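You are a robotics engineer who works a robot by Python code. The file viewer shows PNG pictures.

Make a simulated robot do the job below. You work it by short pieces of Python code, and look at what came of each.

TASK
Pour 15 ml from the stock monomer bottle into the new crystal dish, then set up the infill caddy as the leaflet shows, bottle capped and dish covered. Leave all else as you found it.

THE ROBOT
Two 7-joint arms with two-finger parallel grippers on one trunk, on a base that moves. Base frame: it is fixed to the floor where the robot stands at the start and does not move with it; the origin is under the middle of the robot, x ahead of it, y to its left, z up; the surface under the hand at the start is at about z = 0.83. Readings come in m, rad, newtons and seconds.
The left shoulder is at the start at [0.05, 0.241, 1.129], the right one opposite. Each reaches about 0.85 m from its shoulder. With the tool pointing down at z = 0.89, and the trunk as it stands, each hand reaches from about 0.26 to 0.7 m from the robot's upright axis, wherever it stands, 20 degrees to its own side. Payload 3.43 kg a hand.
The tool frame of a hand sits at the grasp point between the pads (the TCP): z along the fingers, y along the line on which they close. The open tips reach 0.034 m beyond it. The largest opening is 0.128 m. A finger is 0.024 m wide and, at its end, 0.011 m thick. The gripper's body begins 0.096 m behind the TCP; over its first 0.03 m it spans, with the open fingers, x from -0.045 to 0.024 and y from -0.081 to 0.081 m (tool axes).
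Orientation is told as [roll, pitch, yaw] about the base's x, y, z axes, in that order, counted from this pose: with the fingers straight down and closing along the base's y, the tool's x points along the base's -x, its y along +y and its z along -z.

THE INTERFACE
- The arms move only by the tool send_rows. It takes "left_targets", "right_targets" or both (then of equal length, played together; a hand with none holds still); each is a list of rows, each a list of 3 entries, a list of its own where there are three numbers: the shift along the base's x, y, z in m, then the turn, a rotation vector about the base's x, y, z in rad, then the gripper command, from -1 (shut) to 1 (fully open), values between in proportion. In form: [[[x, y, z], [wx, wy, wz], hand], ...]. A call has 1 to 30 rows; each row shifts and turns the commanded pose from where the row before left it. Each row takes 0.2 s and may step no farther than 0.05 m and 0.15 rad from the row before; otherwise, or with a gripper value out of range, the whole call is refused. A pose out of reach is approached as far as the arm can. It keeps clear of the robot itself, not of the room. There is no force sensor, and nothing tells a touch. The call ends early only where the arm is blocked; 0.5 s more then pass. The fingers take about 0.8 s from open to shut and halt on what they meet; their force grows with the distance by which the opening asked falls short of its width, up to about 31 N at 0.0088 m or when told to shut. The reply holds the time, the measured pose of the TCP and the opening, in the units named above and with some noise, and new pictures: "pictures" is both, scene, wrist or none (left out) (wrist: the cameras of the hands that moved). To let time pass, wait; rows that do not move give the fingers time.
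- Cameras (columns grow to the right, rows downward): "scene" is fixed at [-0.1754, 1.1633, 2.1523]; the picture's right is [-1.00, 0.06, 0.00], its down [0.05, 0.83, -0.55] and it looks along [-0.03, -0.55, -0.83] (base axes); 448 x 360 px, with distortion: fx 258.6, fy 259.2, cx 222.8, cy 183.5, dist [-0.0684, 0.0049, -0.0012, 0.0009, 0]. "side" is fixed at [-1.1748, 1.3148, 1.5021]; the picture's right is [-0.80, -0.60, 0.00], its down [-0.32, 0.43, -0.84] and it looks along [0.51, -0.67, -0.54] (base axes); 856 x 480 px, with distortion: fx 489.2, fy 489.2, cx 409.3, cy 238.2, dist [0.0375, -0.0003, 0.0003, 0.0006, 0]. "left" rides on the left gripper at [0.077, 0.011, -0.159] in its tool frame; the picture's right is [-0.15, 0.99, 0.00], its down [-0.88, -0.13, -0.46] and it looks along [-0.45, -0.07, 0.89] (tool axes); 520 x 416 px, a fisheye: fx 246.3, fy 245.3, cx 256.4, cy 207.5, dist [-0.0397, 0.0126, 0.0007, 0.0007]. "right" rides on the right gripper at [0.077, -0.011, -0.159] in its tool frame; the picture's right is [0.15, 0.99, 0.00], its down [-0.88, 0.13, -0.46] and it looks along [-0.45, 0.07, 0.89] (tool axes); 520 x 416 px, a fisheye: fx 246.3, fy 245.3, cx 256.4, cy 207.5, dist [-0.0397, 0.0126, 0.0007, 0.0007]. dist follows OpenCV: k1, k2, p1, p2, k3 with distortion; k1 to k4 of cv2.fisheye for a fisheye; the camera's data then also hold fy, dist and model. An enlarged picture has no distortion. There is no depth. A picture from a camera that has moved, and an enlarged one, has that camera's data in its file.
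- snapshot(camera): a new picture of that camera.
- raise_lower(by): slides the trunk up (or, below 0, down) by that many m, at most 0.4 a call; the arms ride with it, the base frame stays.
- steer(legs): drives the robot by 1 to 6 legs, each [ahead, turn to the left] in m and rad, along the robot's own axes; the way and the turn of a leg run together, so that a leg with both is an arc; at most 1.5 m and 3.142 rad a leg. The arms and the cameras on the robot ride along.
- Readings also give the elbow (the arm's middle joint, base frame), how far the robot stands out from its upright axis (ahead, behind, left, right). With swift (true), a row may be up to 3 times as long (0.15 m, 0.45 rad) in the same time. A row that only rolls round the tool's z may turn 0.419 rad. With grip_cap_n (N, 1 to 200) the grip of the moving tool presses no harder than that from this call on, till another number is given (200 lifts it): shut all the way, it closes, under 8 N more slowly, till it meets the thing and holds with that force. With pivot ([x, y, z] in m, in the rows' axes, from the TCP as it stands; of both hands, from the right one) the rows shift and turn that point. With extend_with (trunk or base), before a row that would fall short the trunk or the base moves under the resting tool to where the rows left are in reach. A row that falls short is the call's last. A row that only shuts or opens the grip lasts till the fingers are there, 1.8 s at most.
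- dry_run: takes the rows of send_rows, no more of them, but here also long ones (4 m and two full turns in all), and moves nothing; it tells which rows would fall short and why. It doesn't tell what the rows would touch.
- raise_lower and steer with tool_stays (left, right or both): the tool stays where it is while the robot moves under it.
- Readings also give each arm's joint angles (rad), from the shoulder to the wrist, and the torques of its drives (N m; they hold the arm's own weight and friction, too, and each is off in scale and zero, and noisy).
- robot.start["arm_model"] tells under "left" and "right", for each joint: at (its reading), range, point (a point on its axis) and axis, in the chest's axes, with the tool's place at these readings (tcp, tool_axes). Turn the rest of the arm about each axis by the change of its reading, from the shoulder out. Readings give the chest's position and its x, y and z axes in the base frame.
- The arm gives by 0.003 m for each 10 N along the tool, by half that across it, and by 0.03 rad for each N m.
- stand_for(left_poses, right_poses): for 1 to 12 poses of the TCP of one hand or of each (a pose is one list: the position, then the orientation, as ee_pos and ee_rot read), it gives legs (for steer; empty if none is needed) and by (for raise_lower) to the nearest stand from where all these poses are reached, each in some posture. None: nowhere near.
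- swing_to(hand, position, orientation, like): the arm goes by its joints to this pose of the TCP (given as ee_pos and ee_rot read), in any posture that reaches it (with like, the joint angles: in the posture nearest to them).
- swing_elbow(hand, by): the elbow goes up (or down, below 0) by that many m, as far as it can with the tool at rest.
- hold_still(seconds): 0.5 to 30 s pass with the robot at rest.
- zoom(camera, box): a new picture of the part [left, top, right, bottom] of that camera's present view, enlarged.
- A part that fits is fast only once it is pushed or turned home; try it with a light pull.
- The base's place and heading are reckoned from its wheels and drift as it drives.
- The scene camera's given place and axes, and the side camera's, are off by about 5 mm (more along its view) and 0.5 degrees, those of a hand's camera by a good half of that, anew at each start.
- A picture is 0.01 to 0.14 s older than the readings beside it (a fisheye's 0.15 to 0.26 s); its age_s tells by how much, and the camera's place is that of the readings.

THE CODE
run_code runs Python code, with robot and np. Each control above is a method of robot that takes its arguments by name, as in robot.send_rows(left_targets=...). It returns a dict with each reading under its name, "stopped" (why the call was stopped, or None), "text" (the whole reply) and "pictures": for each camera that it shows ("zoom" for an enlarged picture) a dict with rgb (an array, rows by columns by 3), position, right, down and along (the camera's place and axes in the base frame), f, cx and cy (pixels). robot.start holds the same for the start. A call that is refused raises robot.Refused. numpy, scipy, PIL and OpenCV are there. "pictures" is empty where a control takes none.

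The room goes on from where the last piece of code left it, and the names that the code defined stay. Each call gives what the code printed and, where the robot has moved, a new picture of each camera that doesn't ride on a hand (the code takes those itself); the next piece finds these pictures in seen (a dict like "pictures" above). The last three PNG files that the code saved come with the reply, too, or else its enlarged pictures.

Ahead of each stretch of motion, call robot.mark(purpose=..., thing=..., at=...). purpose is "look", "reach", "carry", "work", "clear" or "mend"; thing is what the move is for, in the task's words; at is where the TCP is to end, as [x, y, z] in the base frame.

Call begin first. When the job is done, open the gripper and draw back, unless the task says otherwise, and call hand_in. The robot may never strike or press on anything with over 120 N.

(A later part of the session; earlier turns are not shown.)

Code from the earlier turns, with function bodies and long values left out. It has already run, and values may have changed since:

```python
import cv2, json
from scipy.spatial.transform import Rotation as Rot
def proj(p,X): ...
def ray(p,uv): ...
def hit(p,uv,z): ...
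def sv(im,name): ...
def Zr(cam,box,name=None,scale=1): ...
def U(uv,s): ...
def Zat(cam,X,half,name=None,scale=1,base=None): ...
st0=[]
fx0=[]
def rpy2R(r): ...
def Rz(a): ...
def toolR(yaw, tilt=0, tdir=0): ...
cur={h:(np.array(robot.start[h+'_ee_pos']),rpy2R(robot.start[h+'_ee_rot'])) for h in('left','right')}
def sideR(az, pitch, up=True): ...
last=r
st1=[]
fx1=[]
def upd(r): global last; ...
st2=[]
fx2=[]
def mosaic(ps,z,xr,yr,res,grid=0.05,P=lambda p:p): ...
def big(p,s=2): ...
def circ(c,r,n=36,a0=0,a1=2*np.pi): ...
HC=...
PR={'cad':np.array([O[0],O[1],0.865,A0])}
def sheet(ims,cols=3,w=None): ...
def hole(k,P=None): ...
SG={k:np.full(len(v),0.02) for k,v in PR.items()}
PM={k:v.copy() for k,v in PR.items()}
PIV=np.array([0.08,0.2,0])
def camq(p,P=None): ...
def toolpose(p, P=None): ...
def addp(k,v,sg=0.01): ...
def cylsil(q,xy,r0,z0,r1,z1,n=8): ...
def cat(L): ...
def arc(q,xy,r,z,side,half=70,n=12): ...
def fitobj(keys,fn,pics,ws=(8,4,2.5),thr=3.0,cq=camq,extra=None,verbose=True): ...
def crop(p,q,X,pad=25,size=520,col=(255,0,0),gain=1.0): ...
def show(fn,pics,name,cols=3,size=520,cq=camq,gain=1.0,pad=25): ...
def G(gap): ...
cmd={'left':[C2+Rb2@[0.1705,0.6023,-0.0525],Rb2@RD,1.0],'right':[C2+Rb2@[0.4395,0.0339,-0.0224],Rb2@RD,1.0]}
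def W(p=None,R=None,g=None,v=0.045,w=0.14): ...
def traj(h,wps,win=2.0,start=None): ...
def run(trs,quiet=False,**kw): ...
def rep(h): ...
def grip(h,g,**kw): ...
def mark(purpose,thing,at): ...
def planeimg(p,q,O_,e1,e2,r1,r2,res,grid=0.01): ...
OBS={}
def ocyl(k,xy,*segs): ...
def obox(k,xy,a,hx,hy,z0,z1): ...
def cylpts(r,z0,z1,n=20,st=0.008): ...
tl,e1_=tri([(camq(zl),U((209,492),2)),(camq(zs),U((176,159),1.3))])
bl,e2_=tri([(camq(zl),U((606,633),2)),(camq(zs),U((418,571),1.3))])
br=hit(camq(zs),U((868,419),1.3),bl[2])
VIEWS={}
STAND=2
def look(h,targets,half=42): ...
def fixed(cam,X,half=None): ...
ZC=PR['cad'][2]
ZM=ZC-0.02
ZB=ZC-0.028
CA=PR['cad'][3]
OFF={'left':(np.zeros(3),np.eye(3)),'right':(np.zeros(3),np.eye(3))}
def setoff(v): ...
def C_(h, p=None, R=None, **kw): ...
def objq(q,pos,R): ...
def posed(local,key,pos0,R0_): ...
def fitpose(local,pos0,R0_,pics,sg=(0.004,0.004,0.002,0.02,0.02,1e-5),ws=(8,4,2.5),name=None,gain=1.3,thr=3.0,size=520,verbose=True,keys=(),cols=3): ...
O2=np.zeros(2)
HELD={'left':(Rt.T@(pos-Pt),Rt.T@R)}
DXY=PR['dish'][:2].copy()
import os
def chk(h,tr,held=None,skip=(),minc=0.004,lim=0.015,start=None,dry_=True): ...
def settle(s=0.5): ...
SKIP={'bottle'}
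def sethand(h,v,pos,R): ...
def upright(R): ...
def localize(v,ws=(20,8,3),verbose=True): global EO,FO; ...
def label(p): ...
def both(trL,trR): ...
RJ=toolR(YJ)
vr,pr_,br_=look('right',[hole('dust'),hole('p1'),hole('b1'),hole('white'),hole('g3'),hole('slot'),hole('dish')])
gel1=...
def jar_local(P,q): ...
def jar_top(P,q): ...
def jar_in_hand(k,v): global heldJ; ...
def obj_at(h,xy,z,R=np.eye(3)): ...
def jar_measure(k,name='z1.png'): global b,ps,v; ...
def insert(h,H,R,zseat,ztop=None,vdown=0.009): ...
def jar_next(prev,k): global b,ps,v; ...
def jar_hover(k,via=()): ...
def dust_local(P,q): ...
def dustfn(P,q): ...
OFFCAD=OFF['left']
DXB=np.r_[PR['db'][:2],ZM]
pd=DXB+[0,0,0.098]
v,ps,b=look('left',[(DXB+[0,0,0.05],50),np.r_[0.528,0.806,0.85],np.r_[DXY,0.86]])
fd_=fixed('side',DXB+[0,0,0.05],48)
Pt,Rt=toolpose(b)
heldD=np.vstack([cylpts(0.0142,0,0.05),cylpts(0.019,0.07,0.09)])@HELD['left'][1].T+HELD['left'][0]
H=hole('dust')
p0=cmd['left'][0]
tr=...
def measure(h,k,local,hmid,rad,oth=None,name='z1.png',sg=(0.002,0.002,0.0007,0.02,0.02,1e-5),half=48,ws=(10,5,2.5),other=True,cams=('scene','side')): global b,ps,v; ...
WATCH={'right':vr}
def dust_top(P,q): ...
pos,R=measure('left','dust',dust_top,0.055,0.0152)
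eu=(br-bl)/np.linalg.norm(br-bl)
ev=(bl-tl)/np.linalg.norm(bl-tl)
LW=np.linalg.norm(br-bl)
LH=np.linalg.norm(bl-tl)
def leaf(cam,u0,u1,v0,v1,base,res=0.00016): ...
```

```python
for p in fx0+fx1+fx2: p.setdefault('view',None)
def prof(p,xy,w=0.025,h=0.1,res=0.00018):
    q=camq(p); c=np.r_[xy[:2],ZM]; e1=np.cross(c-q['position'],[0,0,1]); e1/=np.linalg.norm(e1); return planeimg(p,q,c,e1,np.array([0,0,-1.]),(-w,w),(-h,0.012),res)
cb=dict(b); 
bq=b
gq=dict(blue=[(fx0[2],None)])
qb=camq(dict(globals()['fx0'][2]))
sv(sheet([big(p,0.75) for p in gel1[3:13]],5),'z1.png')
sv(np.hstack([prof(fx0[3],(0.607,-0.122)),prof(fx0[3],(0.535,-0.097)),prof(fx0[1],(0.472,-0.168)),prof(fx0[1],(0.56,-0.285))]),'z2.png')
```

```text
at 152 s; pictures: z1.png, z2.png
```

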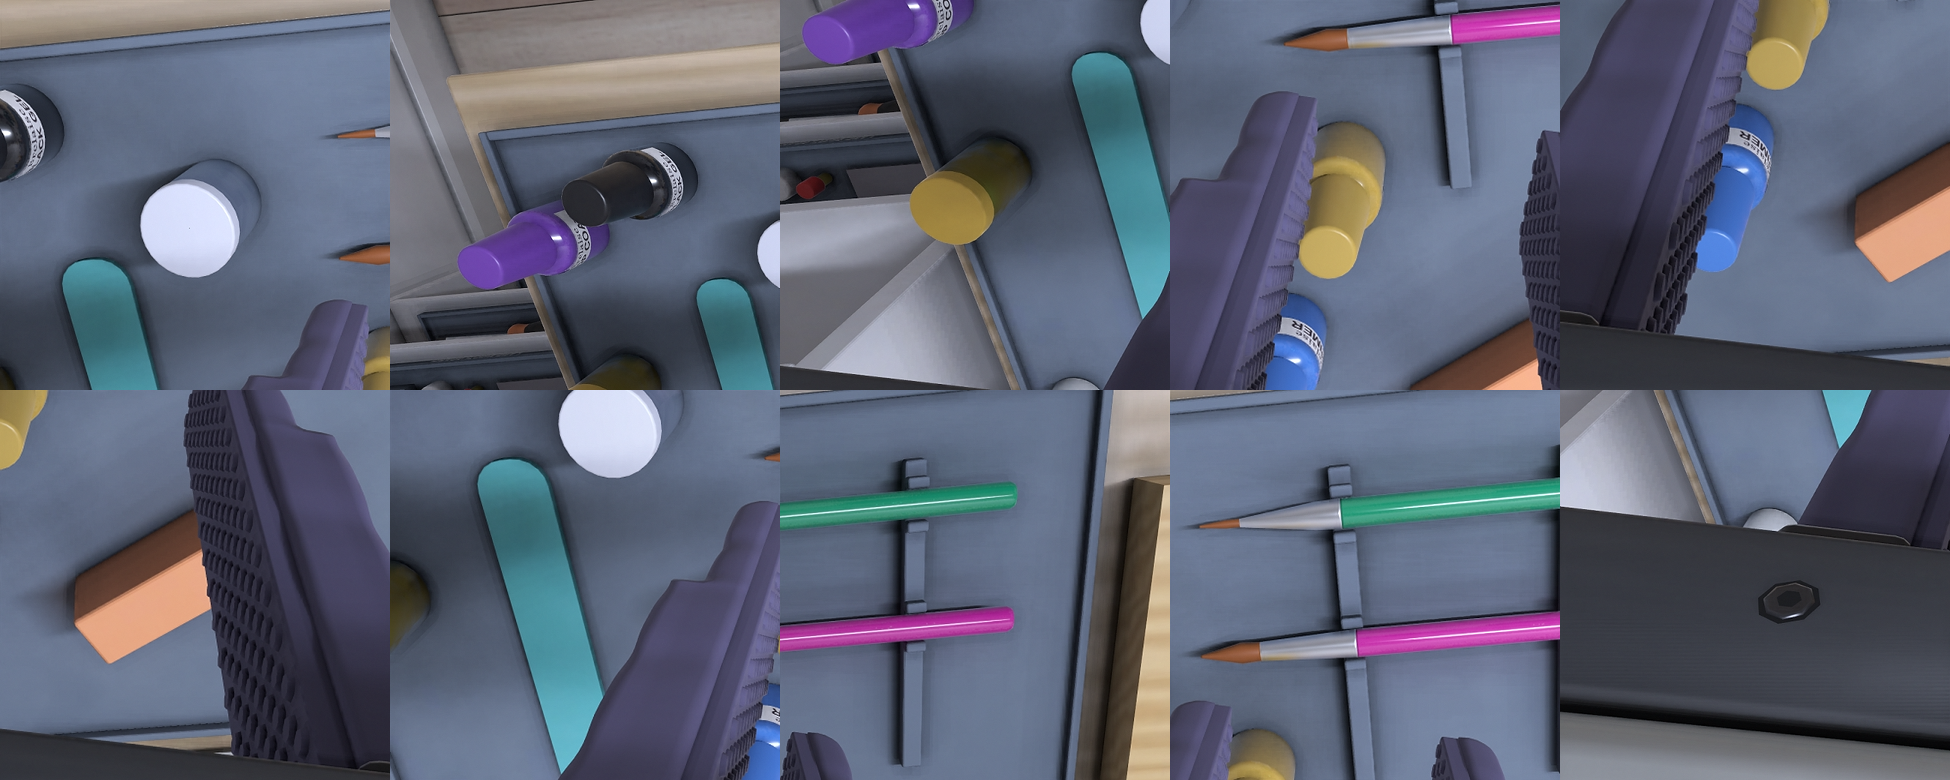

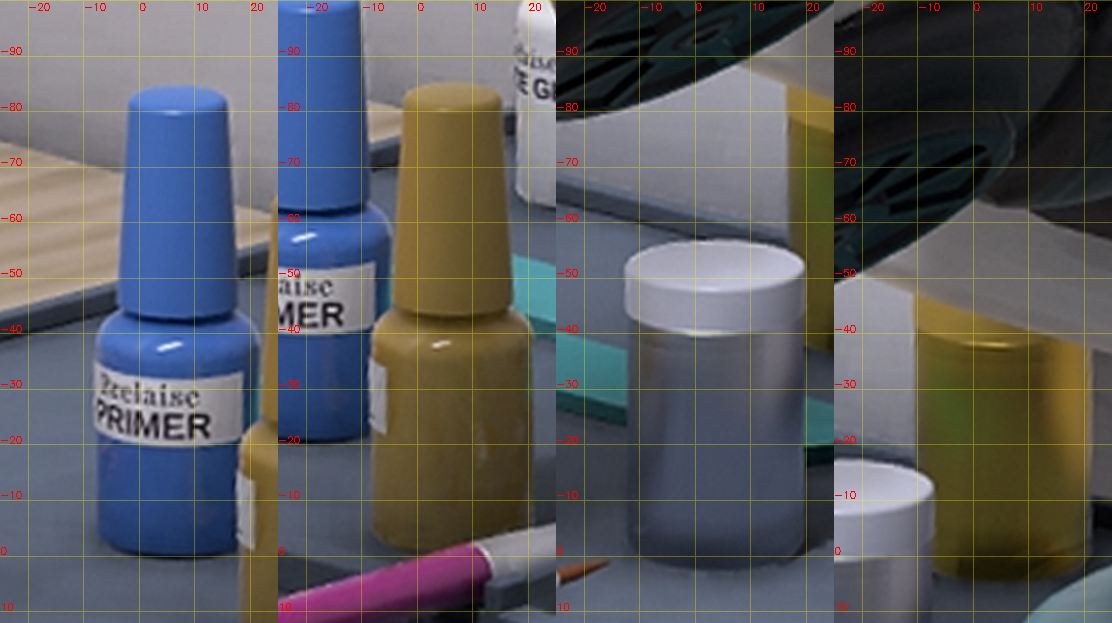

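```python
addp('gel',[0.0148,0.079,0.0086,0.0108],0.002); addp('pot',[0.016,0.051],0.003)
def gel_local(P,q):
    rb,ht,rt,rc=P['gel']
    return cat([cylsil(q,O2,rb,0.004,rb,0.034,7),arc(q,O2,rb-0.0008,0.0008,'near',60,10),arc(q,O2,rt,ht-0.0003,'far',75,10),cylsil(q,O2,rc,0.043,rt+0.0003,ht-0.002,7)])
def pot_local(P,q):
    r,ht=P['pot']; return cat([cylsil(q,O2,r,0.003,r,ht-0.002,8),arc(q,O2,r-0.0005,0.0005,'near',60,10),arc(q,O2,r-0.0002,ht-0.0002,'far',80,14)])
def placed(local,key):
    def fn(P,q):
        pos=np.r_[P[key],ZM]; X,Tn=local(P,objq(q,pos,np.eye(3))); return X+pos,Tn
    return fn
def top_at(p,uv,h): return hit(camq(p),np.array(uv)/0.75,ZM+h)[:2]
ini=dict(silver=top_at(gel1[3],(189,228),0.051),black=top_at(gel1[4],(585-390,204),0.079),purple=top_at(gel1[4],(481-390,267),0.079),goldpot=top_at(gel1[5],(951-780,209),0.051),gold=top_at(gel1[6],(1328-1170,252),0.079),blue=top_at(gel1[7],(1715-1560,251),0.079))
bb=dict(globals()['fx0'][2]); ini['whiteg']=np.array([0.702,-0.262]); print(ini)
ALLG=gel1[3:]+st2[10:14]+st0[:3]+st0[6:7]+st1[10:12]+fx0[:4]+fx1[0:4:2]
def visible(k,h,pics):
    out=[]
    for p in pics:
        uv=proj(camq(p),[np.r_[PR['p_'+k],ZM],np.r_[PR['p_'+k],ZM+h]]); H_,W_=p['rgb'].shape[:2]
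        if (uv>15).all() and (uv[:,0]<W_-15).all() and (uv[:,1]<H_-15).all(): out.append(p)
    return out
ims=[]
for k in('gold','silver','blue','black','purple','whiteg','goldpot'):
    addp('p_'+k,ini[k],0.01); isp=k in('silver','goldpot'); fn=placed(pot_local if isp else gel_local,'p_'+k); pics=visible(k,0.051 if isp else 0.079,ALLG); print(k,len(pics),end=' ')
    fitobj(['p_'+k]+(['gel'] if k=='gold' else ['pot'] if k=='silver' else []),fn,pics,ws=(12,8,4,2.5) if k=='whiteg' else (6,3,2))
    ims+=[crop(p,camq(p),fn(PR,camq(p))[0],12,220) for p in(pics[0],pics[-1])]
sv(sheet(ims,7),'z1.png')
sv(mosaic(gel1[3:]+st2[9:14]+st0[3:6],ZM+0.003,(0.41,0.72),(-0.3,0.07),0.0004,0.02,camq),'z2.png')
```

```text
{'silver': array([ 0.4733, -0.1741]), 'black': array([ 0.447 , -0.2457]), 'purple': array([ 0.4721, -0.2946]), 'goldpot': array([ 0.5538, -0.2857]), 'gold': array([ 0.5404, -0.1094]), 'blue': array([ 0.6113, -0.1328]), 'whiteg': array([ 0.702, -0.262])}
gold 13 n 562 med 0.41 inl 0.93
   p_gold [ 0.5402 -0.1097] [0. 0.]
   gel [0.0147 0.08   0.0088 0.0112] [0.     0.0001 0.0001 0.0001]
silver 14 n 514 med 0.40 inl 0.96
   p_silver [ 0.4745 -0.1751] [0. 0.]
   pot [0.016  0.0512] [0.     0.0001]
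blue 11 n 461 med 0.52 inl 0.87
   p_blue [ 0.6107 -0.1341] [0. 0.]
black 8 n 267 med 0.79 inl 0.79
   p_black [ 0.4467 -0.2453] [0.     0.0001]
purple 9 n 246 med 0.46 inl 0.91
   p_purple [ 0.4721 -0.2946] [0.     0.0001]
whiteg 5 n 63 med 1.12 inl 0.62
   p_whiteg [ 0.709 -0.26 ] [0.0002 0.0002]
goldpot 13 n 427 med 0.46 inl 0.91
   p_goldpot [ 0.5553 -0.2879] [0. 0.]
at 152 s; pictures: z1.png, z2.png
```

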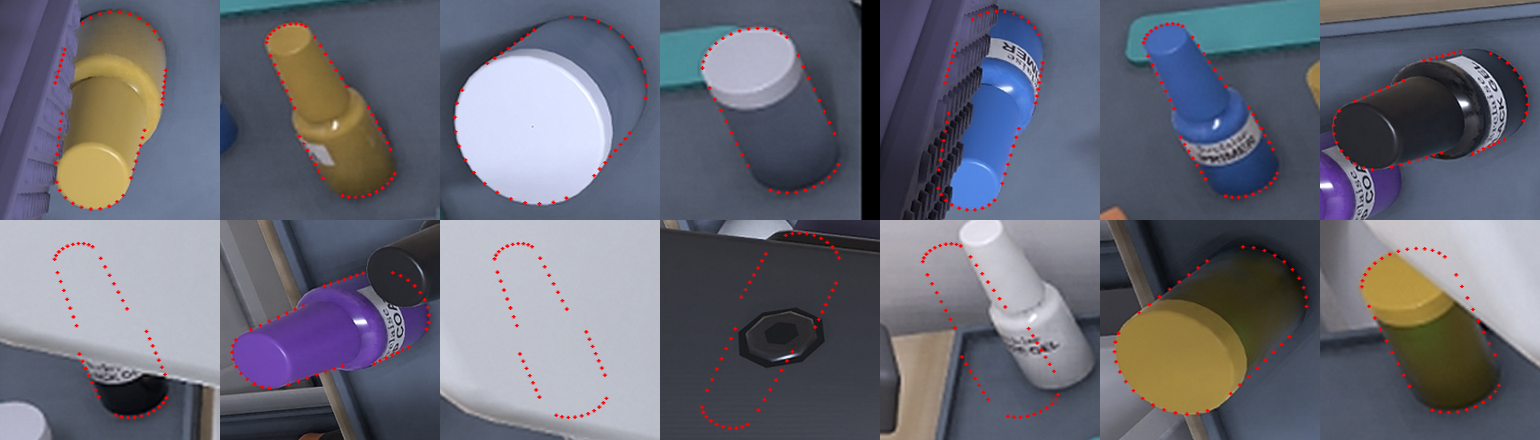

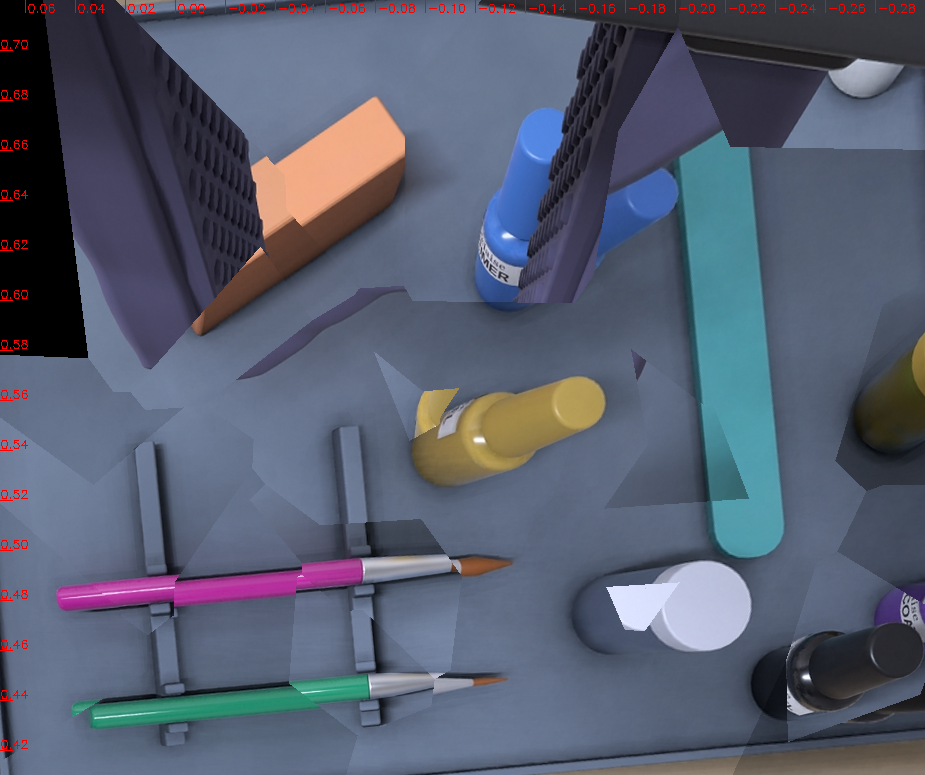

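```python
addp('p_whiteg',[0.691,-0.274],0.01); fn=placed(gel_local,'p_whiteg'); pics=[p for p in visible('whiteg',0.079,ALLG) if p['cam']!='right']
fitobj(['p_whiteg'],fn,pics,ws=(8,4,2.5)); show(fn,pics,'z3.png',4,220)
s1=Zr('scene',[20,0,170,140]); s1['view']=None; s1['stand']=None
s2=Zr('right',[0,60,200,260]); s2['view']=vr; s2['stand']=2
sv(np.hstack([big(s1,1.8),cv2.resize(s2['rgb'].astype(np.uint8),(644,644))]),'z1.png')
```

```text
n 138 med 0.41 inl 0.91
   p_whiteg [ 0.6977 -0.2763] [0.0001 0.0001]
at 152 s; pictures: z3.png, z1.png
```

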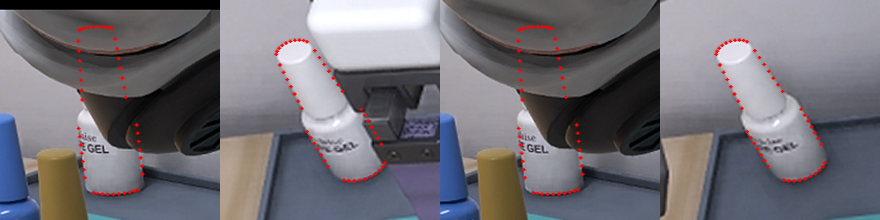

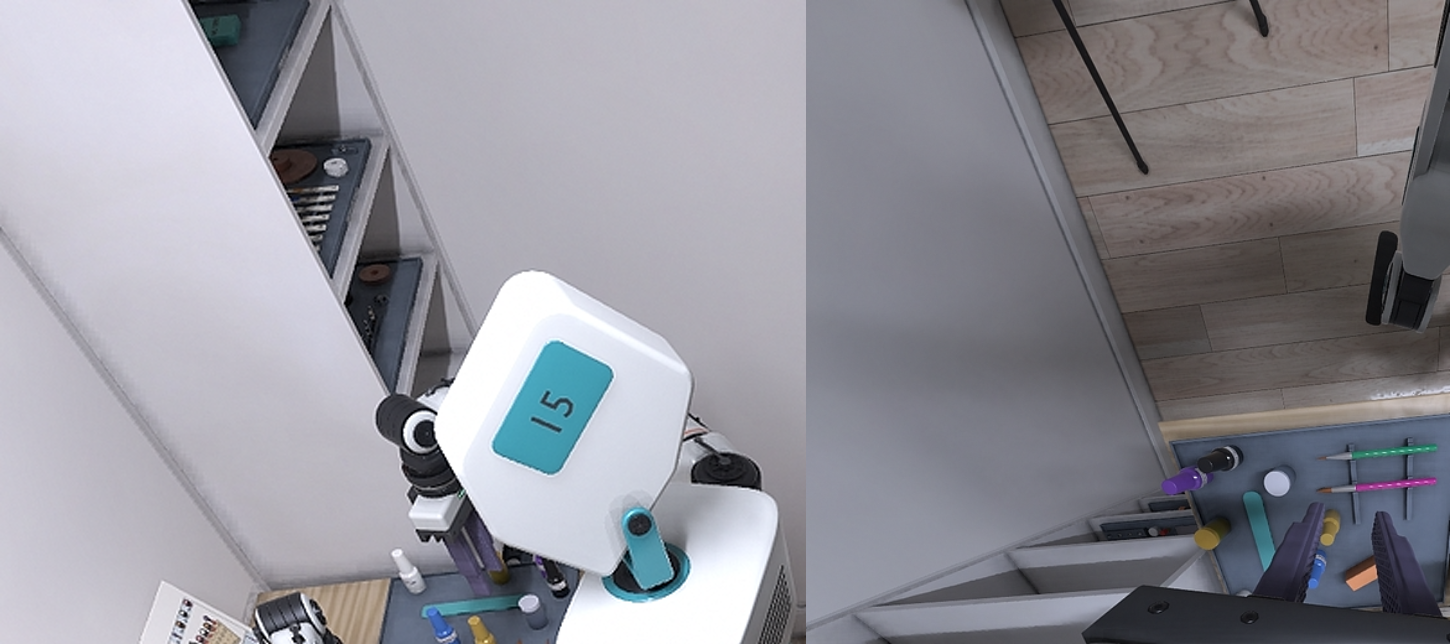

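```python
s3=Zat('right',np.array([0.62,-0.33,0.9]),45,base=br_); s3['view']=vr; s3['stand']=2
s4=fixed('scene',np.array([0.78,-0.3,0.86]),32)
sv(np.hstack([big(s3,1),big(st0[2],1),cv2.resize(s4['rgb'].astype(np.uint8),(651,520))]),'z1.png')
q=camq(s1); 
for z in(1.0,1.2,1.4,1.6): print(z,[hit(q,U(u,1.8),z)[:2] for u in((188,0),(390,395))])
```

```text
1.0 [array([ 1.6694, -2.3699]), array([ 0.7413, -0.5883])]
1.2 [array([ 1.3504, -1.7582]), array([ 0.5833, -0.2855])]
1.4 [array([ 1.0314, -1.1465]), array([0.4252, 0.0172])]
1.6 [array([ 0.7125, -0.5347]), array([0.2672, 0.3199])]
at 152 s; pictures: z1.png
```

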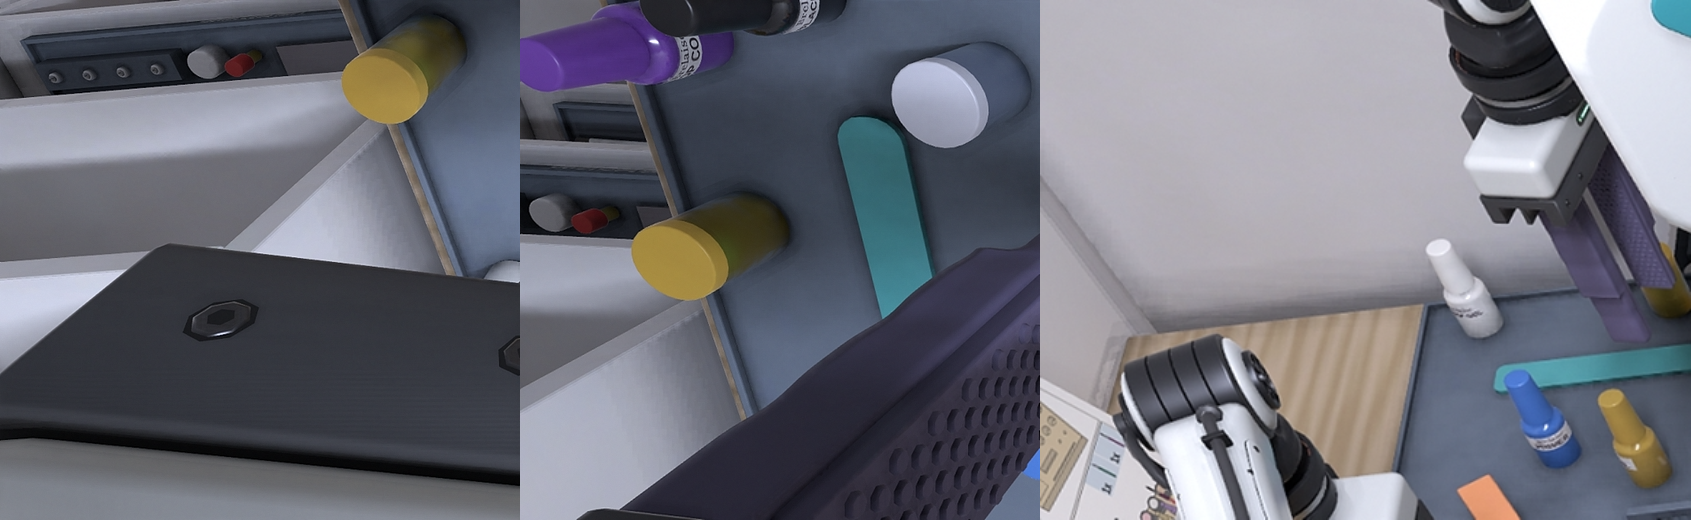

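```python
Bs=[]
for p,us in((s3,[(388,128),(255,250)]),(st0[2],[(185,314),(0,432)]),(s1,[U((188,0),1.8),U((390,395),1.8)])):
    q=camq(p); d=ray(q,np.array(us,float))[:,:2]; d/=np.linalg.norm(d,axis=1,keepdims=True); print(np.degrees(np.arctan2(d[:,1],d[:,0]))); Bs.append((q['position'][:2],d.mean(0)))
A_=sum(np.eye(2)-np.outer(d,d) for o,d in Bs); e=np.linalg.solve(A_,sum((np.eye(2)-np.outer(d,d))@o for o,d in Bs)); print('edge',e,[float(np.cross(np.r_[d,0],np.r_[e-o,0])[2]) for o,d in Bs])
print('bench end',hit(camq(s3),np.array([(338,0),(445,275)],float),ZB),hit(camq(s4),np.array([(1160-1040,334),(1422-1040,305)])*448/651,ZB))
u_=np.array([np.cos(CA),np.sin(CA)]); n_=np.array([-np.sin(CA),np.cos(CA)])
obox('shelf',e+u_*0.2-n_*0.25,CA,0.2,0.25,0,2.0)
for k in('whiteg','goldpot','purple'): print(k,'to panel plane',(PR['p_'+k]-e)@n_,'behind front',(PR['p_'+k]-e)@u_)
```

```text
[-49.4916 -49.7296]
[-54.8328 -54.3133]
[-62.4608 -62.4377]
edge [ 0.6026 -0.3201] [0.002485798329917799, -0.0039590054433028266, 0.001496567799465498]
bench end [[ 0.5363 -0.3325  0.8266]
 [ 0.6998 -0.3184  0.8266]] [[ 0.9517 -0.2947  0.8266]
 [ 0.7561 -0.3123  0.8266]]
whiteg to panel plane 0.03480146341481408 behind front 0.09871936394537559
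goldpot to panel plane 0.036511457021538365 behind front -0.04416577936032782
purple to panel plane 0.03754187270012634 behind front -0.12754246814856768
at 152 s; pictures: none, as the robot has not moved
```

```python
GH=PR['gel'][1]; PH=PR['pot'][1]
def gelobs(k,xy): ocyl(k,xy,(0.015,ZM,ZM+0.04),(0.0113,ZM,ZM+GH))
def potobs(k,xy): ocyl(k,xy,(0.0162,ZM,ZM+PH))
for k in('blue','gold','black','purple','whiteg'): gelobs(k,PR['p_'+k])
for k in('silver','goldpot'): potobs(k,PR['p_'+k])
ocyl('dust',hole('dust'),(0.0142,ZM,ZM+0.06),(0.0195,ZM+0.06,ZM+0.092)); SKIP.add('dust')
obox('buffer',(0.625,-0.043),np.radians(-55),0.048,0.014,ZM,0.87); obox('brushes',(0.48,-0.04),CA,0.06,0.095,ZM,0.856); obox('file',(0.585,-0.221),CA,0.09,0.014,ZM,ZM+0.004)
YA=np.degrees(CA); TILT=18
def gelR(az): return sideR(az,90-TILT,up=False)
def grasp_at(xy,hc,R,dz=0.029): return np.r_[xy[:2],ZM+hc]-dz*R[:,2]   # the axis crosses the pad centre line dz beyond the TCP, at height hc
p0=cmd['left'][0]; mark('clear','dust brush',[0.57,0.5,1.06]); grip('left',G(0.058),quiet=True,grip_cap_n=200)
trL=traj('left',[W(p0+[0,0,0.05],v=0.025),W([0.59,0.24,1.05]),W([0.575,0.5,1.06],toolR(-40),G(0.04))])
pb=grasp_at(PR['p_blue'],0.054,gelR(YA)); setoff(vr)
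trR=traj('right',[C_('right',pb-0.06*gelR(YA)[:,2]+[0,0,0.02],gelR(YA),g=G(0.042),v=0.02,w=0.05)])
chk('left',trL,dry_=False); chk('right',trR,dry_=False); both(trL,trR)
run({'left':trL,'right':trR})
mark('reach','blue primer bottle',pb)
pre=dict(last); r=robot.steer(legs=[[0.0,0.415]],tool_stays='right'); print(r['text']); upd(r); settle()
```

```text
rows 13 clear {'hand:dust': (9.4, 1)} | every
rows 10 clear {} | every
both: every row is in reach
t 155.7 left pos [0.5727 0.5019 1.0613] err mm [-2.3  1.9  1.3] mrad [ 2.6 -4.7  6.1] gap 0.0404 
   q [1.656, 1.201, -1.307, 1.758, 1.663, -1.899, 0.072] tau [14.22, -1.43, 7.65, 0.0, -0.03, -0.03, -0.04] chest z 1.1829
t 155.7 right pos [ 0.5833 -0.1356  0.9947] err mm [-0.1  1.3 -0.8] mrad [ 1.9 -4.9  1.1] gap 0.0409 
   q [1.543, 0.852, -1.415, 1.667, 1.407, -1.433, 0.527] tau [13.96, 0.37, 7.04, -0.71, -0.17, 0.37, -0.26] chest z 1.1829
t: 160.2
left_ee_pos: [0.4092, 0.6759, 1.0619]
left_ee_rot: [-0.001, -0.003, -0.28]
left_finger_gap: 0.0404
left_joint angles: [1.749, 1.201, -1.407, 1.744, 1.696, -1.881, 0.058]
left_joint torques: [13.49, -1.43, 7.86, -0.07, 0.02, 0.04, -0.04]
left_elbow: [0.1338, 0.752, 1.2021]
right_ee_pos: [0.5842, -0.135, 0.9951]
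right_ee_rot: [0.002, -0.311, 0.097]
right_finger_gap: 0.0409
right_joint angles: [1.468, 1.574, -1.319, 2.04, 1.466, -1.443, 0.602]
right_joint torques: [6.11, 2.04, 6.34, -1.01, -0.21, 0.39, -0.26]
right_elbow: [0.273, -0.3206, 1.178]
trunk travel left (down, up): [-0.348, 0.053]
robot x, y, heading: [0.0808, 0.203, 0.228]
stands out: [0.481, 0.28, 0.586, 0.611]
chest position: [0.0795, 0.2022, 1.1767]
chest axes: [[0.9737, 0.2276, 0.0], [-0.2276, 0.9737, 0.0], [-0.0001, 0.0, 1.0]]
at 161 s; pictures: scene, side
```

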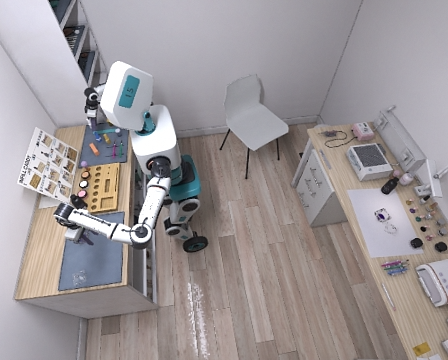

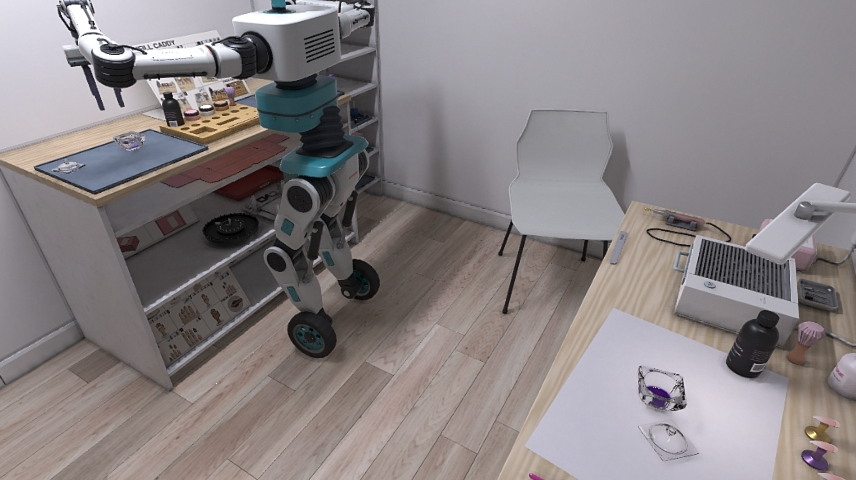

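```python
dpsi=np.arctan2(last['chest axes'][0][1],last['chest axes'][0][0])-np.arctan2(pre['chest axes'][0][1],pre['chest axes'][0][0]); Rd=Rz(dpsi); c0=np.array([0.0796,0.2022,0])
cmd['left']=[Rd@(cmd['left'][0]-c0)+c0,Rd@cmd['left'][1],cmd['left'][2]]
rep('left'); rep('right')
STAND=3; SKIP|={'j_pink','j_white','j_peach'}
vr,pr_,br_=look('right',[hole('p1'),hole('b1'),hole('g3'),hole('buffer'),hole('slot'),hole('dish'),np.r_[PR['p_blue'],0.88],(0.625,-0.043,0.85),(0.64,-0.215,0.84),(0.53,-0.225,0.84),np.r_[PR['p_gold'],0.88],np.r_[PR['p_whiteg'],0.88],np.r_[PR['p_goldpot'],0.86],np.r_[PR['p_silver'],0.86]]); localize(vr)
vl,pl_,bl_=look('left',[hole('dish'),hole('g1'),hole('g4'),hole('buffer'),hole('b1'),hole('p2'),np.r_[DXY,0.86],(0.528,0.806,0.85)]); localize(vl)
sv(np.hstack([br_['rgb'],bl_['rgb']]).astype(np.uint8),'z1.png')
for k,i in(('blue',6),('gold',10),('whiteg',11)):
    pos,R=fitpose(gel_local,np.r_[PR['p_'+k],ZM],np.eye(3),[pr_[i]],sg=(0.004,0.004,0.0002,1e-4,1e-4,1e-5),ws=(12,6,3),verbose=False); print(k,np.round(PR['o'][:3]*1000,2))
```

```text
t 160.7 left pos [0.4091 0.6759 1.0619] err mm [-2.5  0.5  1.9] mrad [-1.8 -2.6  0.4] gap 0.0404 
   q [1.749, 1.201, -1.405, 1.745, 1.696, -1.881, 0.058] tau [13.95, -1.24, 7.84, -0.18, 0.01, 0.03, -0.02] chest z 1.1767
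t 160.7 right pos [ 0.5842 -0.135   0.9949] err mm [ 0.8  1.9 -0.6] mrad [ 1.1  3.1 -0.9] gap 0.0409 
   q [1.466, 1.574, -1.319, 2.04, 1.466, -1.443, 0.602] tau [6.35, 1.72, 6.73, -1.37, -0.23, 0.35, -0.24] chest z 1.1767
r37 n 1072 med 0.17 view corr [ 1.4 -0.9  6.5  2.3  1.5 -1.4] | tool-cmd mm [ 2.14  4.39 -1.45] mrad [2.1 1.2 6.6]
l38 n 720 med 0.35 view corr [-2.7  0.9  7.1 -2.2  0.4 -0.4] | tool-cmd mm [-5.56  2.23  0.4 ] mrad [-3.  -2.5  6.9]
blue [-0.38 -0.36  0.26]
gold [-0.17 -0.31  0.16]
whiteg [-0.65  0.16  0.04]
at 161 s; pictures: z1.png
```

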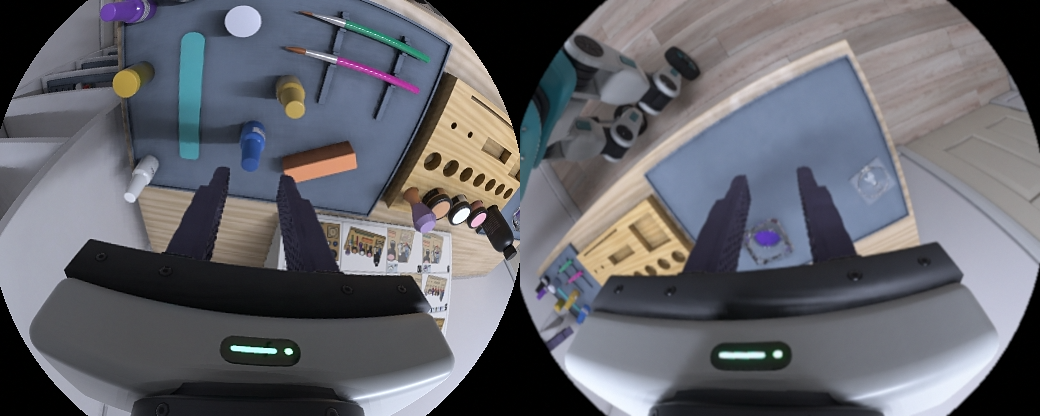

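```python
PR['d_3']=np.array([0,0,0.007]); PM['d_3']=PR['d_3'].copy(); SG['d_3']=np.full(3,0.003); RDR=Rz(0.007)
def upd(r):
    global last
    last=r
    for h in('left','right'): cur[h]=(RDR@(np.array(r[h+'_ee_pos'])-PIV)+PIV,RDR@rpy2R(r[h+'_ee_rot']))
def torows(h,tr,start=None):
    p,R,g_=start or cmd[h]; rows=[]
    for p2,R2_,g2 in tr:
        rows.append([[float(x) for x in RDR.T@(p2-p)],[float(x) for x in RDR.T@Rot.from_matrix(R2_@R.T).as_rotvec()],float(np.clip(g2,-1,1))]); p,R=p2,R2_
    return rows
for h in cmd: cmd[h]=[RDR@(cmd[h][0]-PIV)+PIV,RDR@cmd[h][1],cmd[h][2]]
upd(last)
for vv in(vr,vl): VIEWS[vv]['cmd']=list(cmd[VIEWS[vv]['h']]); PR['v_'+vv][:]=0; localize(vv)
WATCH={'left':vl}; setoff(vr); OFFGEL=OFF['right']
NAMES=dict(blue='blue primer bottle',whiteg='white gel bottle',black='black gel bottle',gold='gold gel bottle',purple='purple top coat bottle',goldpot='gold glitter pot',silver='silver glitter pot')
GELP=np.vstack([cylpts(0.0148,0,0.038,14),cylpts(0.011,0.045,GH,12)]); POTP=cylpts(0.016,0,PH,14)
def take(k,local,pts,hmid,Rg):
    global v,ps,b,heldG
    grip('right',-1); settle(); xy=PR['p_'+k]
    v,ps,b=look('right',[(np.r_[xy,ZM+hmid],48),hole('b2'),hole('p2'),hole('slot')]); Pt,Rt=localize(v,ws=(12,6,3))
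    pos,R=fitpose(local,np.r_[xy,ZM],np.eye(3),[ps[0]],sg=(0.004,0.004,0.0003,0.01,0.01,1e-5),ws=(16,8,3),verbose=False,name='z2.png',size=300)
    HELD['right']=(Rt.T@(pos-Pt),Rt.T@R); print(k,'moved',np.round(PR['o']*1000,1),'in tool',np.round(HELD['right'][0]*1000,1))
    heldG=pts@HELD['right'][1].T+HELD['right'][0]; del OBS[k]
def carry(k,hk,Robj,via,zc=0.925,lift=None,zlast=0.9):
    H=hole(hk); p0=cmd['right'][0]; OFF['right']=OFFCADR
    wp=[W(p0+[0,0,lift or zc-ZM],v=0.035)]+[C_('right',*obj_at('right',w_[:2],w_[2] if len(w_)>2 else zc,Robj)) for w_ in via]+[C_('right',*obj_at('right',H,zlast,Robj)),C_('right',*obj_at('right',H,ZC+0.005,Robj),v=0.015)]
    tr=traj('right',wp); chk('right',tr,heldG,skip=('held:matR','held:bench'),minc=0.003)
    mark('carry',NAMES[k],obj_at('right',H,ZM,Robj)[0]); run({'right':tr}); settle()
Rg=gelR(YA); pb=grasp_at(PR['p_blue'],0.054,Rg)
tr=traj('right',[C_('right',pb-0.04*Rg[:,2],Rg,v=0.025),C_('right',pb,Rg,v=0.02)]); chk('right',tr,minc=0.003); run({'right':tr})
take('blue',gel_local,GELP,0.045,Rg)
OFFCADR=(np.array([0.0003,-0.001,-0.002]),np.eye(3))
carry('blue','g1',np.eye(3),[(0.52,0.05,0.92),(0.50,0.33,0.9)],lift=0.09,zlast=0.893)
pos,R=measure('right','g1',gel_local,0.04,0.016)
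```

```text
r37 n 1072 med 0.17 view corr [ 1.4 -0.7 -0.4 -0.1 -1.2 -1.4] | tool-cmd mm [-0.15  0.88 -1.47] mrad [ 2.1  1.4 -0.3]
l38 n 720 med 0.34 view corr [-2.6  0.6  0.3  1.2 -1.5 -0.4] | tool-cmd mm [-2.34 -0.09  0.41] mrad [-2.9 -2.8  0.1]
rows 6 clear {'hand:blue': (8.7, 4)} | every row is in reach
t 162.3 right pos [ 0.6024 -0.1341  0.9163] err mm [ 0.4  1.8 -1.4] mrad [5.3 7.9 4.1] gap 0.0409 
   q [1.314, 1.541, -1.426, 1.981, 1.342, -1.215, 0.623] tau [6.81, 3.91, 6.29, -0.2, -0.25, 0.49, -0.22] chest z 1.1767
t 163.1 right pos [ 0.6023 -0.1341  0.9164] err mm [ 0.3  1.8 -1.3] mrad [5.3 7.9 4.1] gap 0.0206 
   q [1.312, 1.541, -1.426, 1.981, 1.342, -1.213, 0.623] tau [7.04, 3.03, 6.55, 0.02, -0.18, 0.32, -0.2] chest z 1.1767
r39 n 175 med 0.13 view corr [-0.6  0.6 -0.  -0.7 -1.7 -2.3] | tool-cmd mm [-0.91 -0.18 -2.9 ] mrad [4.2 6.1 2. ]
blue moved [-0.5 -0.8 -0.1  4.1  7.7  0. ] in tool [15.7  0.  79.2]
rows 20 clear {'held:caddy': (7.0, 19)} | every row is in reach
t 167.9 right pos [0.5219 0.4108 0.9405] err mm [ 0.2  1.2 -1.3] mrad [3.6 6.3 0.5] gap 0.0206 
   q [1.475, -0.113, -1.515, 1.351, 1.152, -1.62, 1.587] tau [14.12, -0.04, 6.53, 0.02, -0.43, 0.09, -0.28] chest z 1.1827
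r40 n 215 med 0.18 view corr [-0.5 -0.3  0.2 -0.6 -2.6 -1.9] | tool-cmd mm [-0.3   0.82 -2.62] mrad [ 3.7  7.  -0.2]
predicted [-1.17  2.12  4.32] fitted [-0.68  2.27  4.13] axis [ 0.0059 -0.0051  1.    ]
at 168 s; pictures: scene, side, z2.png, z1.png
```

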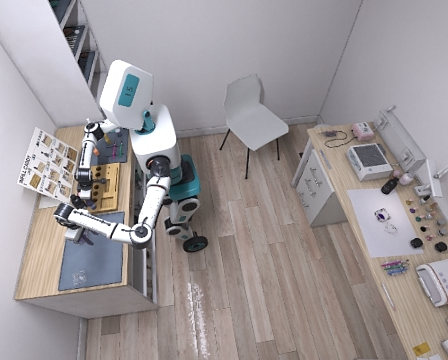

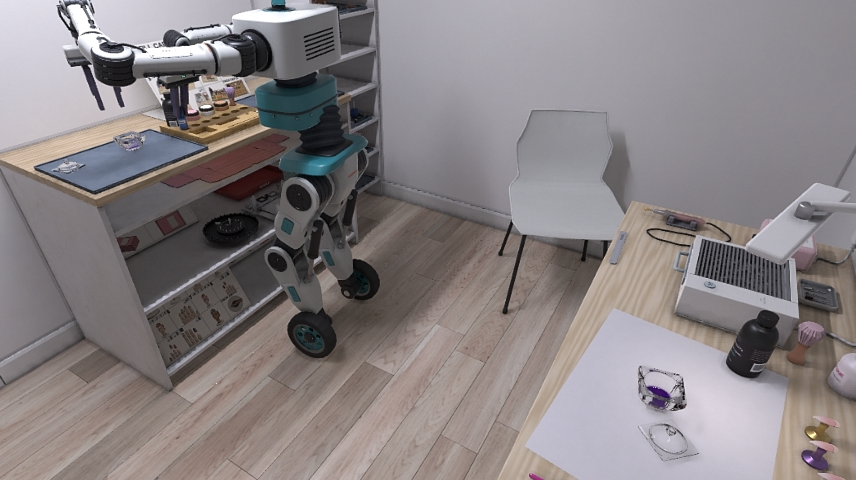

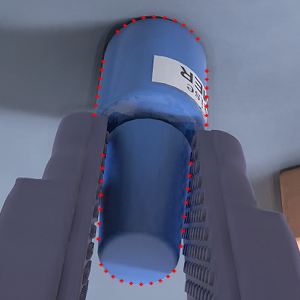

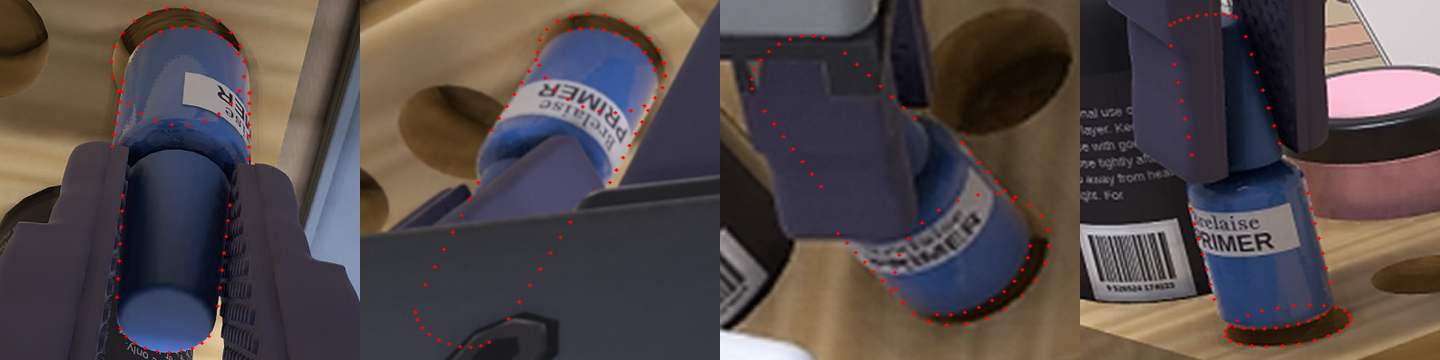

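```python
def gel_top(P,q):
    rb,ht,rt,rc=P['gel']; return cat([cylsil(q,O2,rb,0.023,rb,0.035,5),arc(q,O2,rt,ht-0.0003,'far',75,10),cylsil(q,O2,rc,0.043,rt+0.0003,ht-0.002,7)])
def pot_top(P,q):
    r,ht=P['pot']; return cat([cylsil(q,O2,r,0.023,r,ht-0.002,6),arc(q,O2,r-0.0002,ht-0.0002,'far',80,14)])
def seat(k,hk,top,hmid,rad):
    global pos,R,OFFCADR
    sethand('right',v,pos,R); insert('right',hole(hk),upright(R),ZM-0.0004)
    pos,R=measure('right',hk,top,hmid,rad,name='z3.png',sg=(0.0015,0.0015,0.002,0.01,0.01,1e-5),ws=(8,4,2.5))
    assert abs(pos[2]-ZM)<0.0018 and np.linalg.norm(pos[:2]-hole(hk)[:2])<0.003,'not seated'
    setoff(v); OFFCADR=OFF['right']; SKIP.add(hk); (potobs if 'pot' in k or k=='silver' else gelobs)(k,hole(hk))
def fetch(prev,k,Rg,via,hc=0.054,gap=0.042,rel=0.034,up=0.05,dz=0.029):
    p0,R0_,_=cmd['right']; mark('clear',NAMES[prev],p0+[0,0,up]); grip('right',G(rel),quiet=True)
    OFF['right']=OFFGEL; pb=grasp_at(PR['p_'+k],hc,Rg,dz)
    tr=traj('right',[W(p0+[0,0,up]-0.012*R0_[:,2],v=0.03)]+[W(w_) for w_ in via]+[C_('right',pb-0.045*Rg[:,2]+[0,0,0.03],Rg,g=G(gap)),C_('right',pb-0.025*Rg[:,2],v=0.03),C_('right',pb,v=0.02)])
    chk('right',tr,minc=0.003); mark('reach',NAMES[k],pb); run({'right':tr})
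seat('blue','g1',gel_top,0.05,0.016)
OFFGEL=(np.array([-0.0005,0.0,-0.0022]),np.eye(3))
Rg=gelR(YA-90); fetch('blue','whiteg',Rg,[]); take('whiteg',gel_local,GELP,0.045,Rg)
carry('whiteg','g2',Rz(np.pi/2),[(0.515,0.12,0.93),(0.515,0.32,0.9)],lift=0.095,zlast=0.893)
pos,R=measure('right','g2',gel_local,0.04,0.016)
```

```text
t 169.5 right pos [0.5207 0.4094 0.9176] err mm [-1.2  1.6  0.4] mrad [6.8 2.  0.6] gap 0.0206 
   q [1.435, -0.108, -1.546, 1.356, 1.112, -1.588, 1.599] tau [14.51, 0.13, 6.53, 0.21, -0.37, 0.13, -0.22] chest z 1.1827
r41 n 193 med 0.22 view corr [-0.4  1.  -1.6  0.1 -1.2 -0.9] | tool-cmd mm [-0.44  0.86 -1.36] mrad [ 8.1  4.9 -0.3]
predicted [  0.03   0.4  -19.11] fitted [  0.44   0.48 -18.79] axis [-0.0114 -0.005   0.9999]
rows 22 clear {'hand:blue': (4.8, 0), 'hand:whiteg': (9.2, 20)} | every row is in reach
t 175.5 right pos [ 0.6978 -0.2644  0.9188] err mm [0.4 3.  0.4] mrad [ 6.4 -2.3  0.9] gap 0.0415 
   q [1.367, 1.117, -1.4, 1.134, 1.19, -1.567, 1.735] tau [12.09, 3.02, 5.84, -0.12, -0.3, 0.05, -0.18] chest z 1.1871
t 176.7 right pos [ 0.698  -0.2641  0.919 ] err mm [0.6 3.3 0.6] mrad [ 6.6 -4.2  1.5] gap 0.02 
   q [1.367, 1.117, -1.4, 1.136, 1.19, -1.567, 1.735] tau [12.12, 3.38, 5.89, -0.45, -0.27, 0.02, -0.31] chest z 1.1871
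r42 n 0 med -1.00 view corr [0. 0. 0. 0. 0. 0.] | tool-cmd mm [-0.99  4.13 -1.22] mrad [ 7.9 -4.2 -0.5]
whiteg moved [-1.6  1.8  0.1  8.2 31.7 -0. ] in tool [14.2 -1.7 82. ]
rows 24 clear {'held:caddy': (6.3, 23)} | every row is in reach
t 182.5 right pos [0.5262 0.3635 0.941 ] err mm [ 1.5  4.1 -2.3] mrad [0.8 5.8 3.6] gap 0.02 
   q [1.485, 0.068, -1.513, 1.585, 1.168, -1.618, 1.641] tau [13.85, 0.54, 6.71, -0.42, -0.44, 0.13, -0.32] chest z 1.1781
r43 n 182 med 0.17 view corr [ 1.3  0.7  0.1 -0.1 -1.9 -1. ] | tool-cmd mm [ 0.25  2.44 -2.98] mrad [1.3 6.5 3.6]
predicted [0.55 1.06 3.34] fitted [0.45 1.01 3.65] axis [-0.0037  0.0065  1.    ]
at 183 s; pictures: scene, side, z3.png, z2.png, z1.png
```

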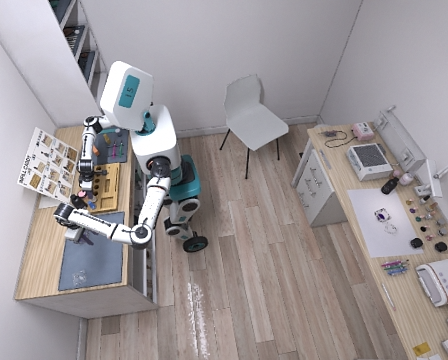

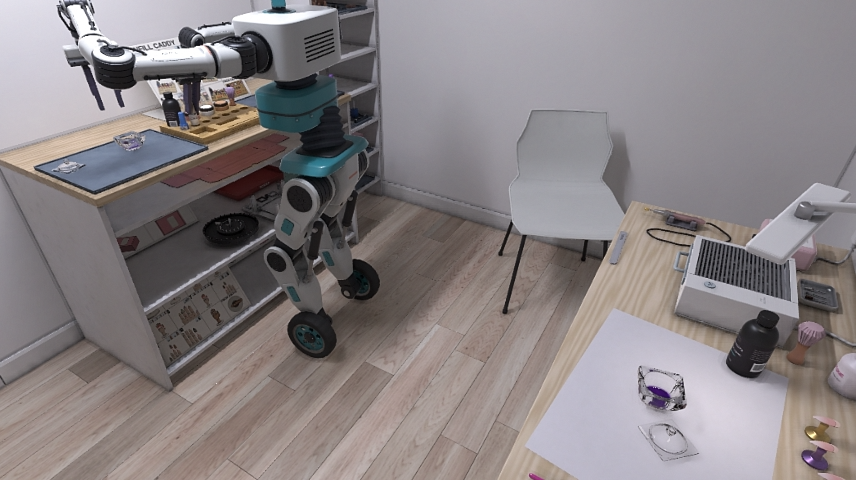

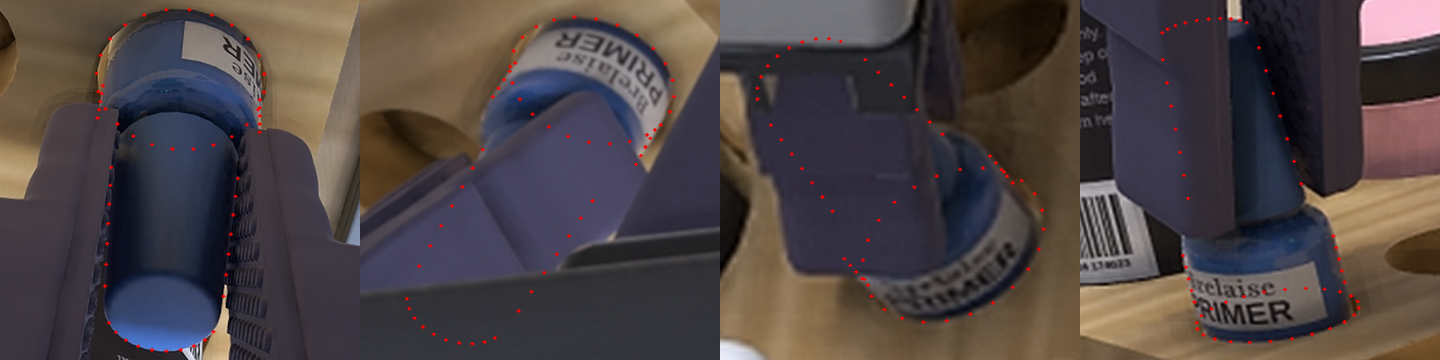

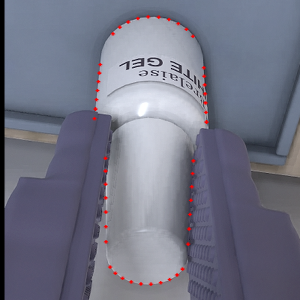

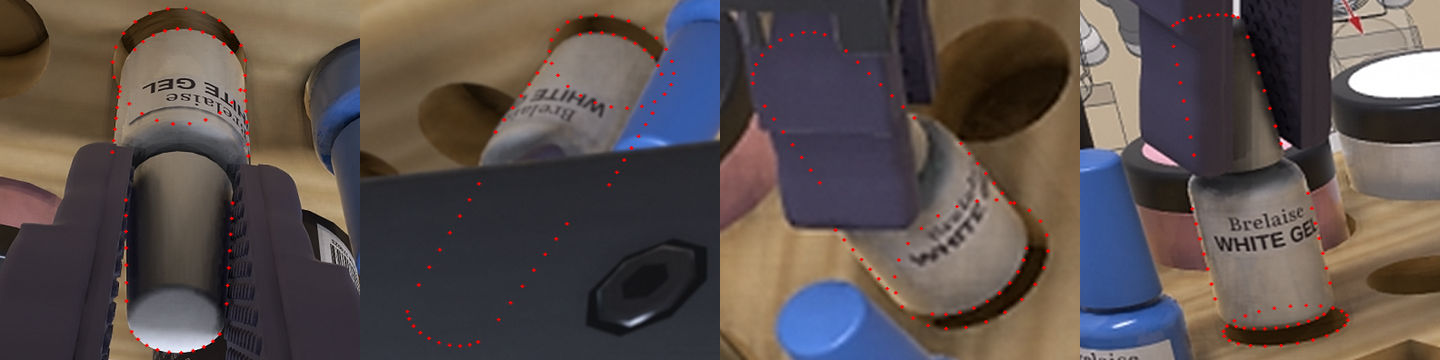

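```python
seat('whiteg','g2',gel_top,0.05,0.016)
OFFGEL=(np.array([-0.0003,0.002,-0.002]),np.eye(3))
Rg=gelR(YA); fetch('whiteg','black',Rg,[],gap=0.038); take('black',gel_local,GELP,0.045,Rg)
carry('black','g3',np.eye(3),[(0.50,0.05,0.915),(0.525,0.27,0.9)],lift=0.085,zlast=0.893)
pos,R=measure('right','g3',gel_local,0.04,0.016); os.remove('z2.png')
```

```text
t 184.2 right pos [0.5269 0.3609 0.9176] err mm [ 2.3  3.1 -1.7] mrad [ 2.1 -0.3  6.1] gap 0.02 
   q [1.442, 0.082, -1.541, 1.592, 1.124, -1.581, 1.648] tau [13.77, 0.16, 6.69, -0.34, -0.24, 0.02, -0.29] chest z 1.1781
r44 n 152 med 0.14 view corr [-0.2  2.  -0.7 -0.2 -2.5 -0.8] | tool-cmd mm [ 0.77  2.   -2.73] mrad [2.8 2.4 2.7]
predicted [  0.85  -0.33 -20.09] fitted [  0.66  -0.22 -19.74] axis [-0.005  -0.0029  1.    ]
rows 21 clear {'hand:blue': (9.3, 0), 'hand:whiteg': (2.4, 0), 'hand:black': (5.7, 18), 'hand:purple': (8.6, 20)} | right hand would fall short: row 11, 12, 13, 14, 15, 16, 18 (row 11: joint 4 at its end (1 is at the shoulder); short by 0.029 m and 0.0 rad; another posture of the arm reaches the last pose; with extend_with the robot looks for a place from which the rows are in reach)
Traceback (most recent call last):
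  File "code82", line 4, in <module>
    Rg=gelR(YA); fetch('whiteg','black',Rg,[],gap=0.038); take('black',gel_local,GELP,0.045,Rg)
                 ~~~~~^^^^^^^^^^^^^^^^^^^^^^^^^^^^^^^^^^
  File "code81", line 16, in fetch
    chk('right',tr,minc=0.003); mark('reach',NAMES[k],pb); run({'right':tr})
    ~~~^^^^^^^^^^^^^^^^^^^^^^^
  File "code51", line 4, in chk
    assert all(v[0]>=minc*1000 for v in c.values()),'too close'; assert t.startswith('every'),'reach'
           ~~~^^^^^^^^^^^^^^^^^^^^^^^^^^^^^^^^^^^^^
AssertionError: too close
at 185 s; pictures: scene, side, z3.png
```

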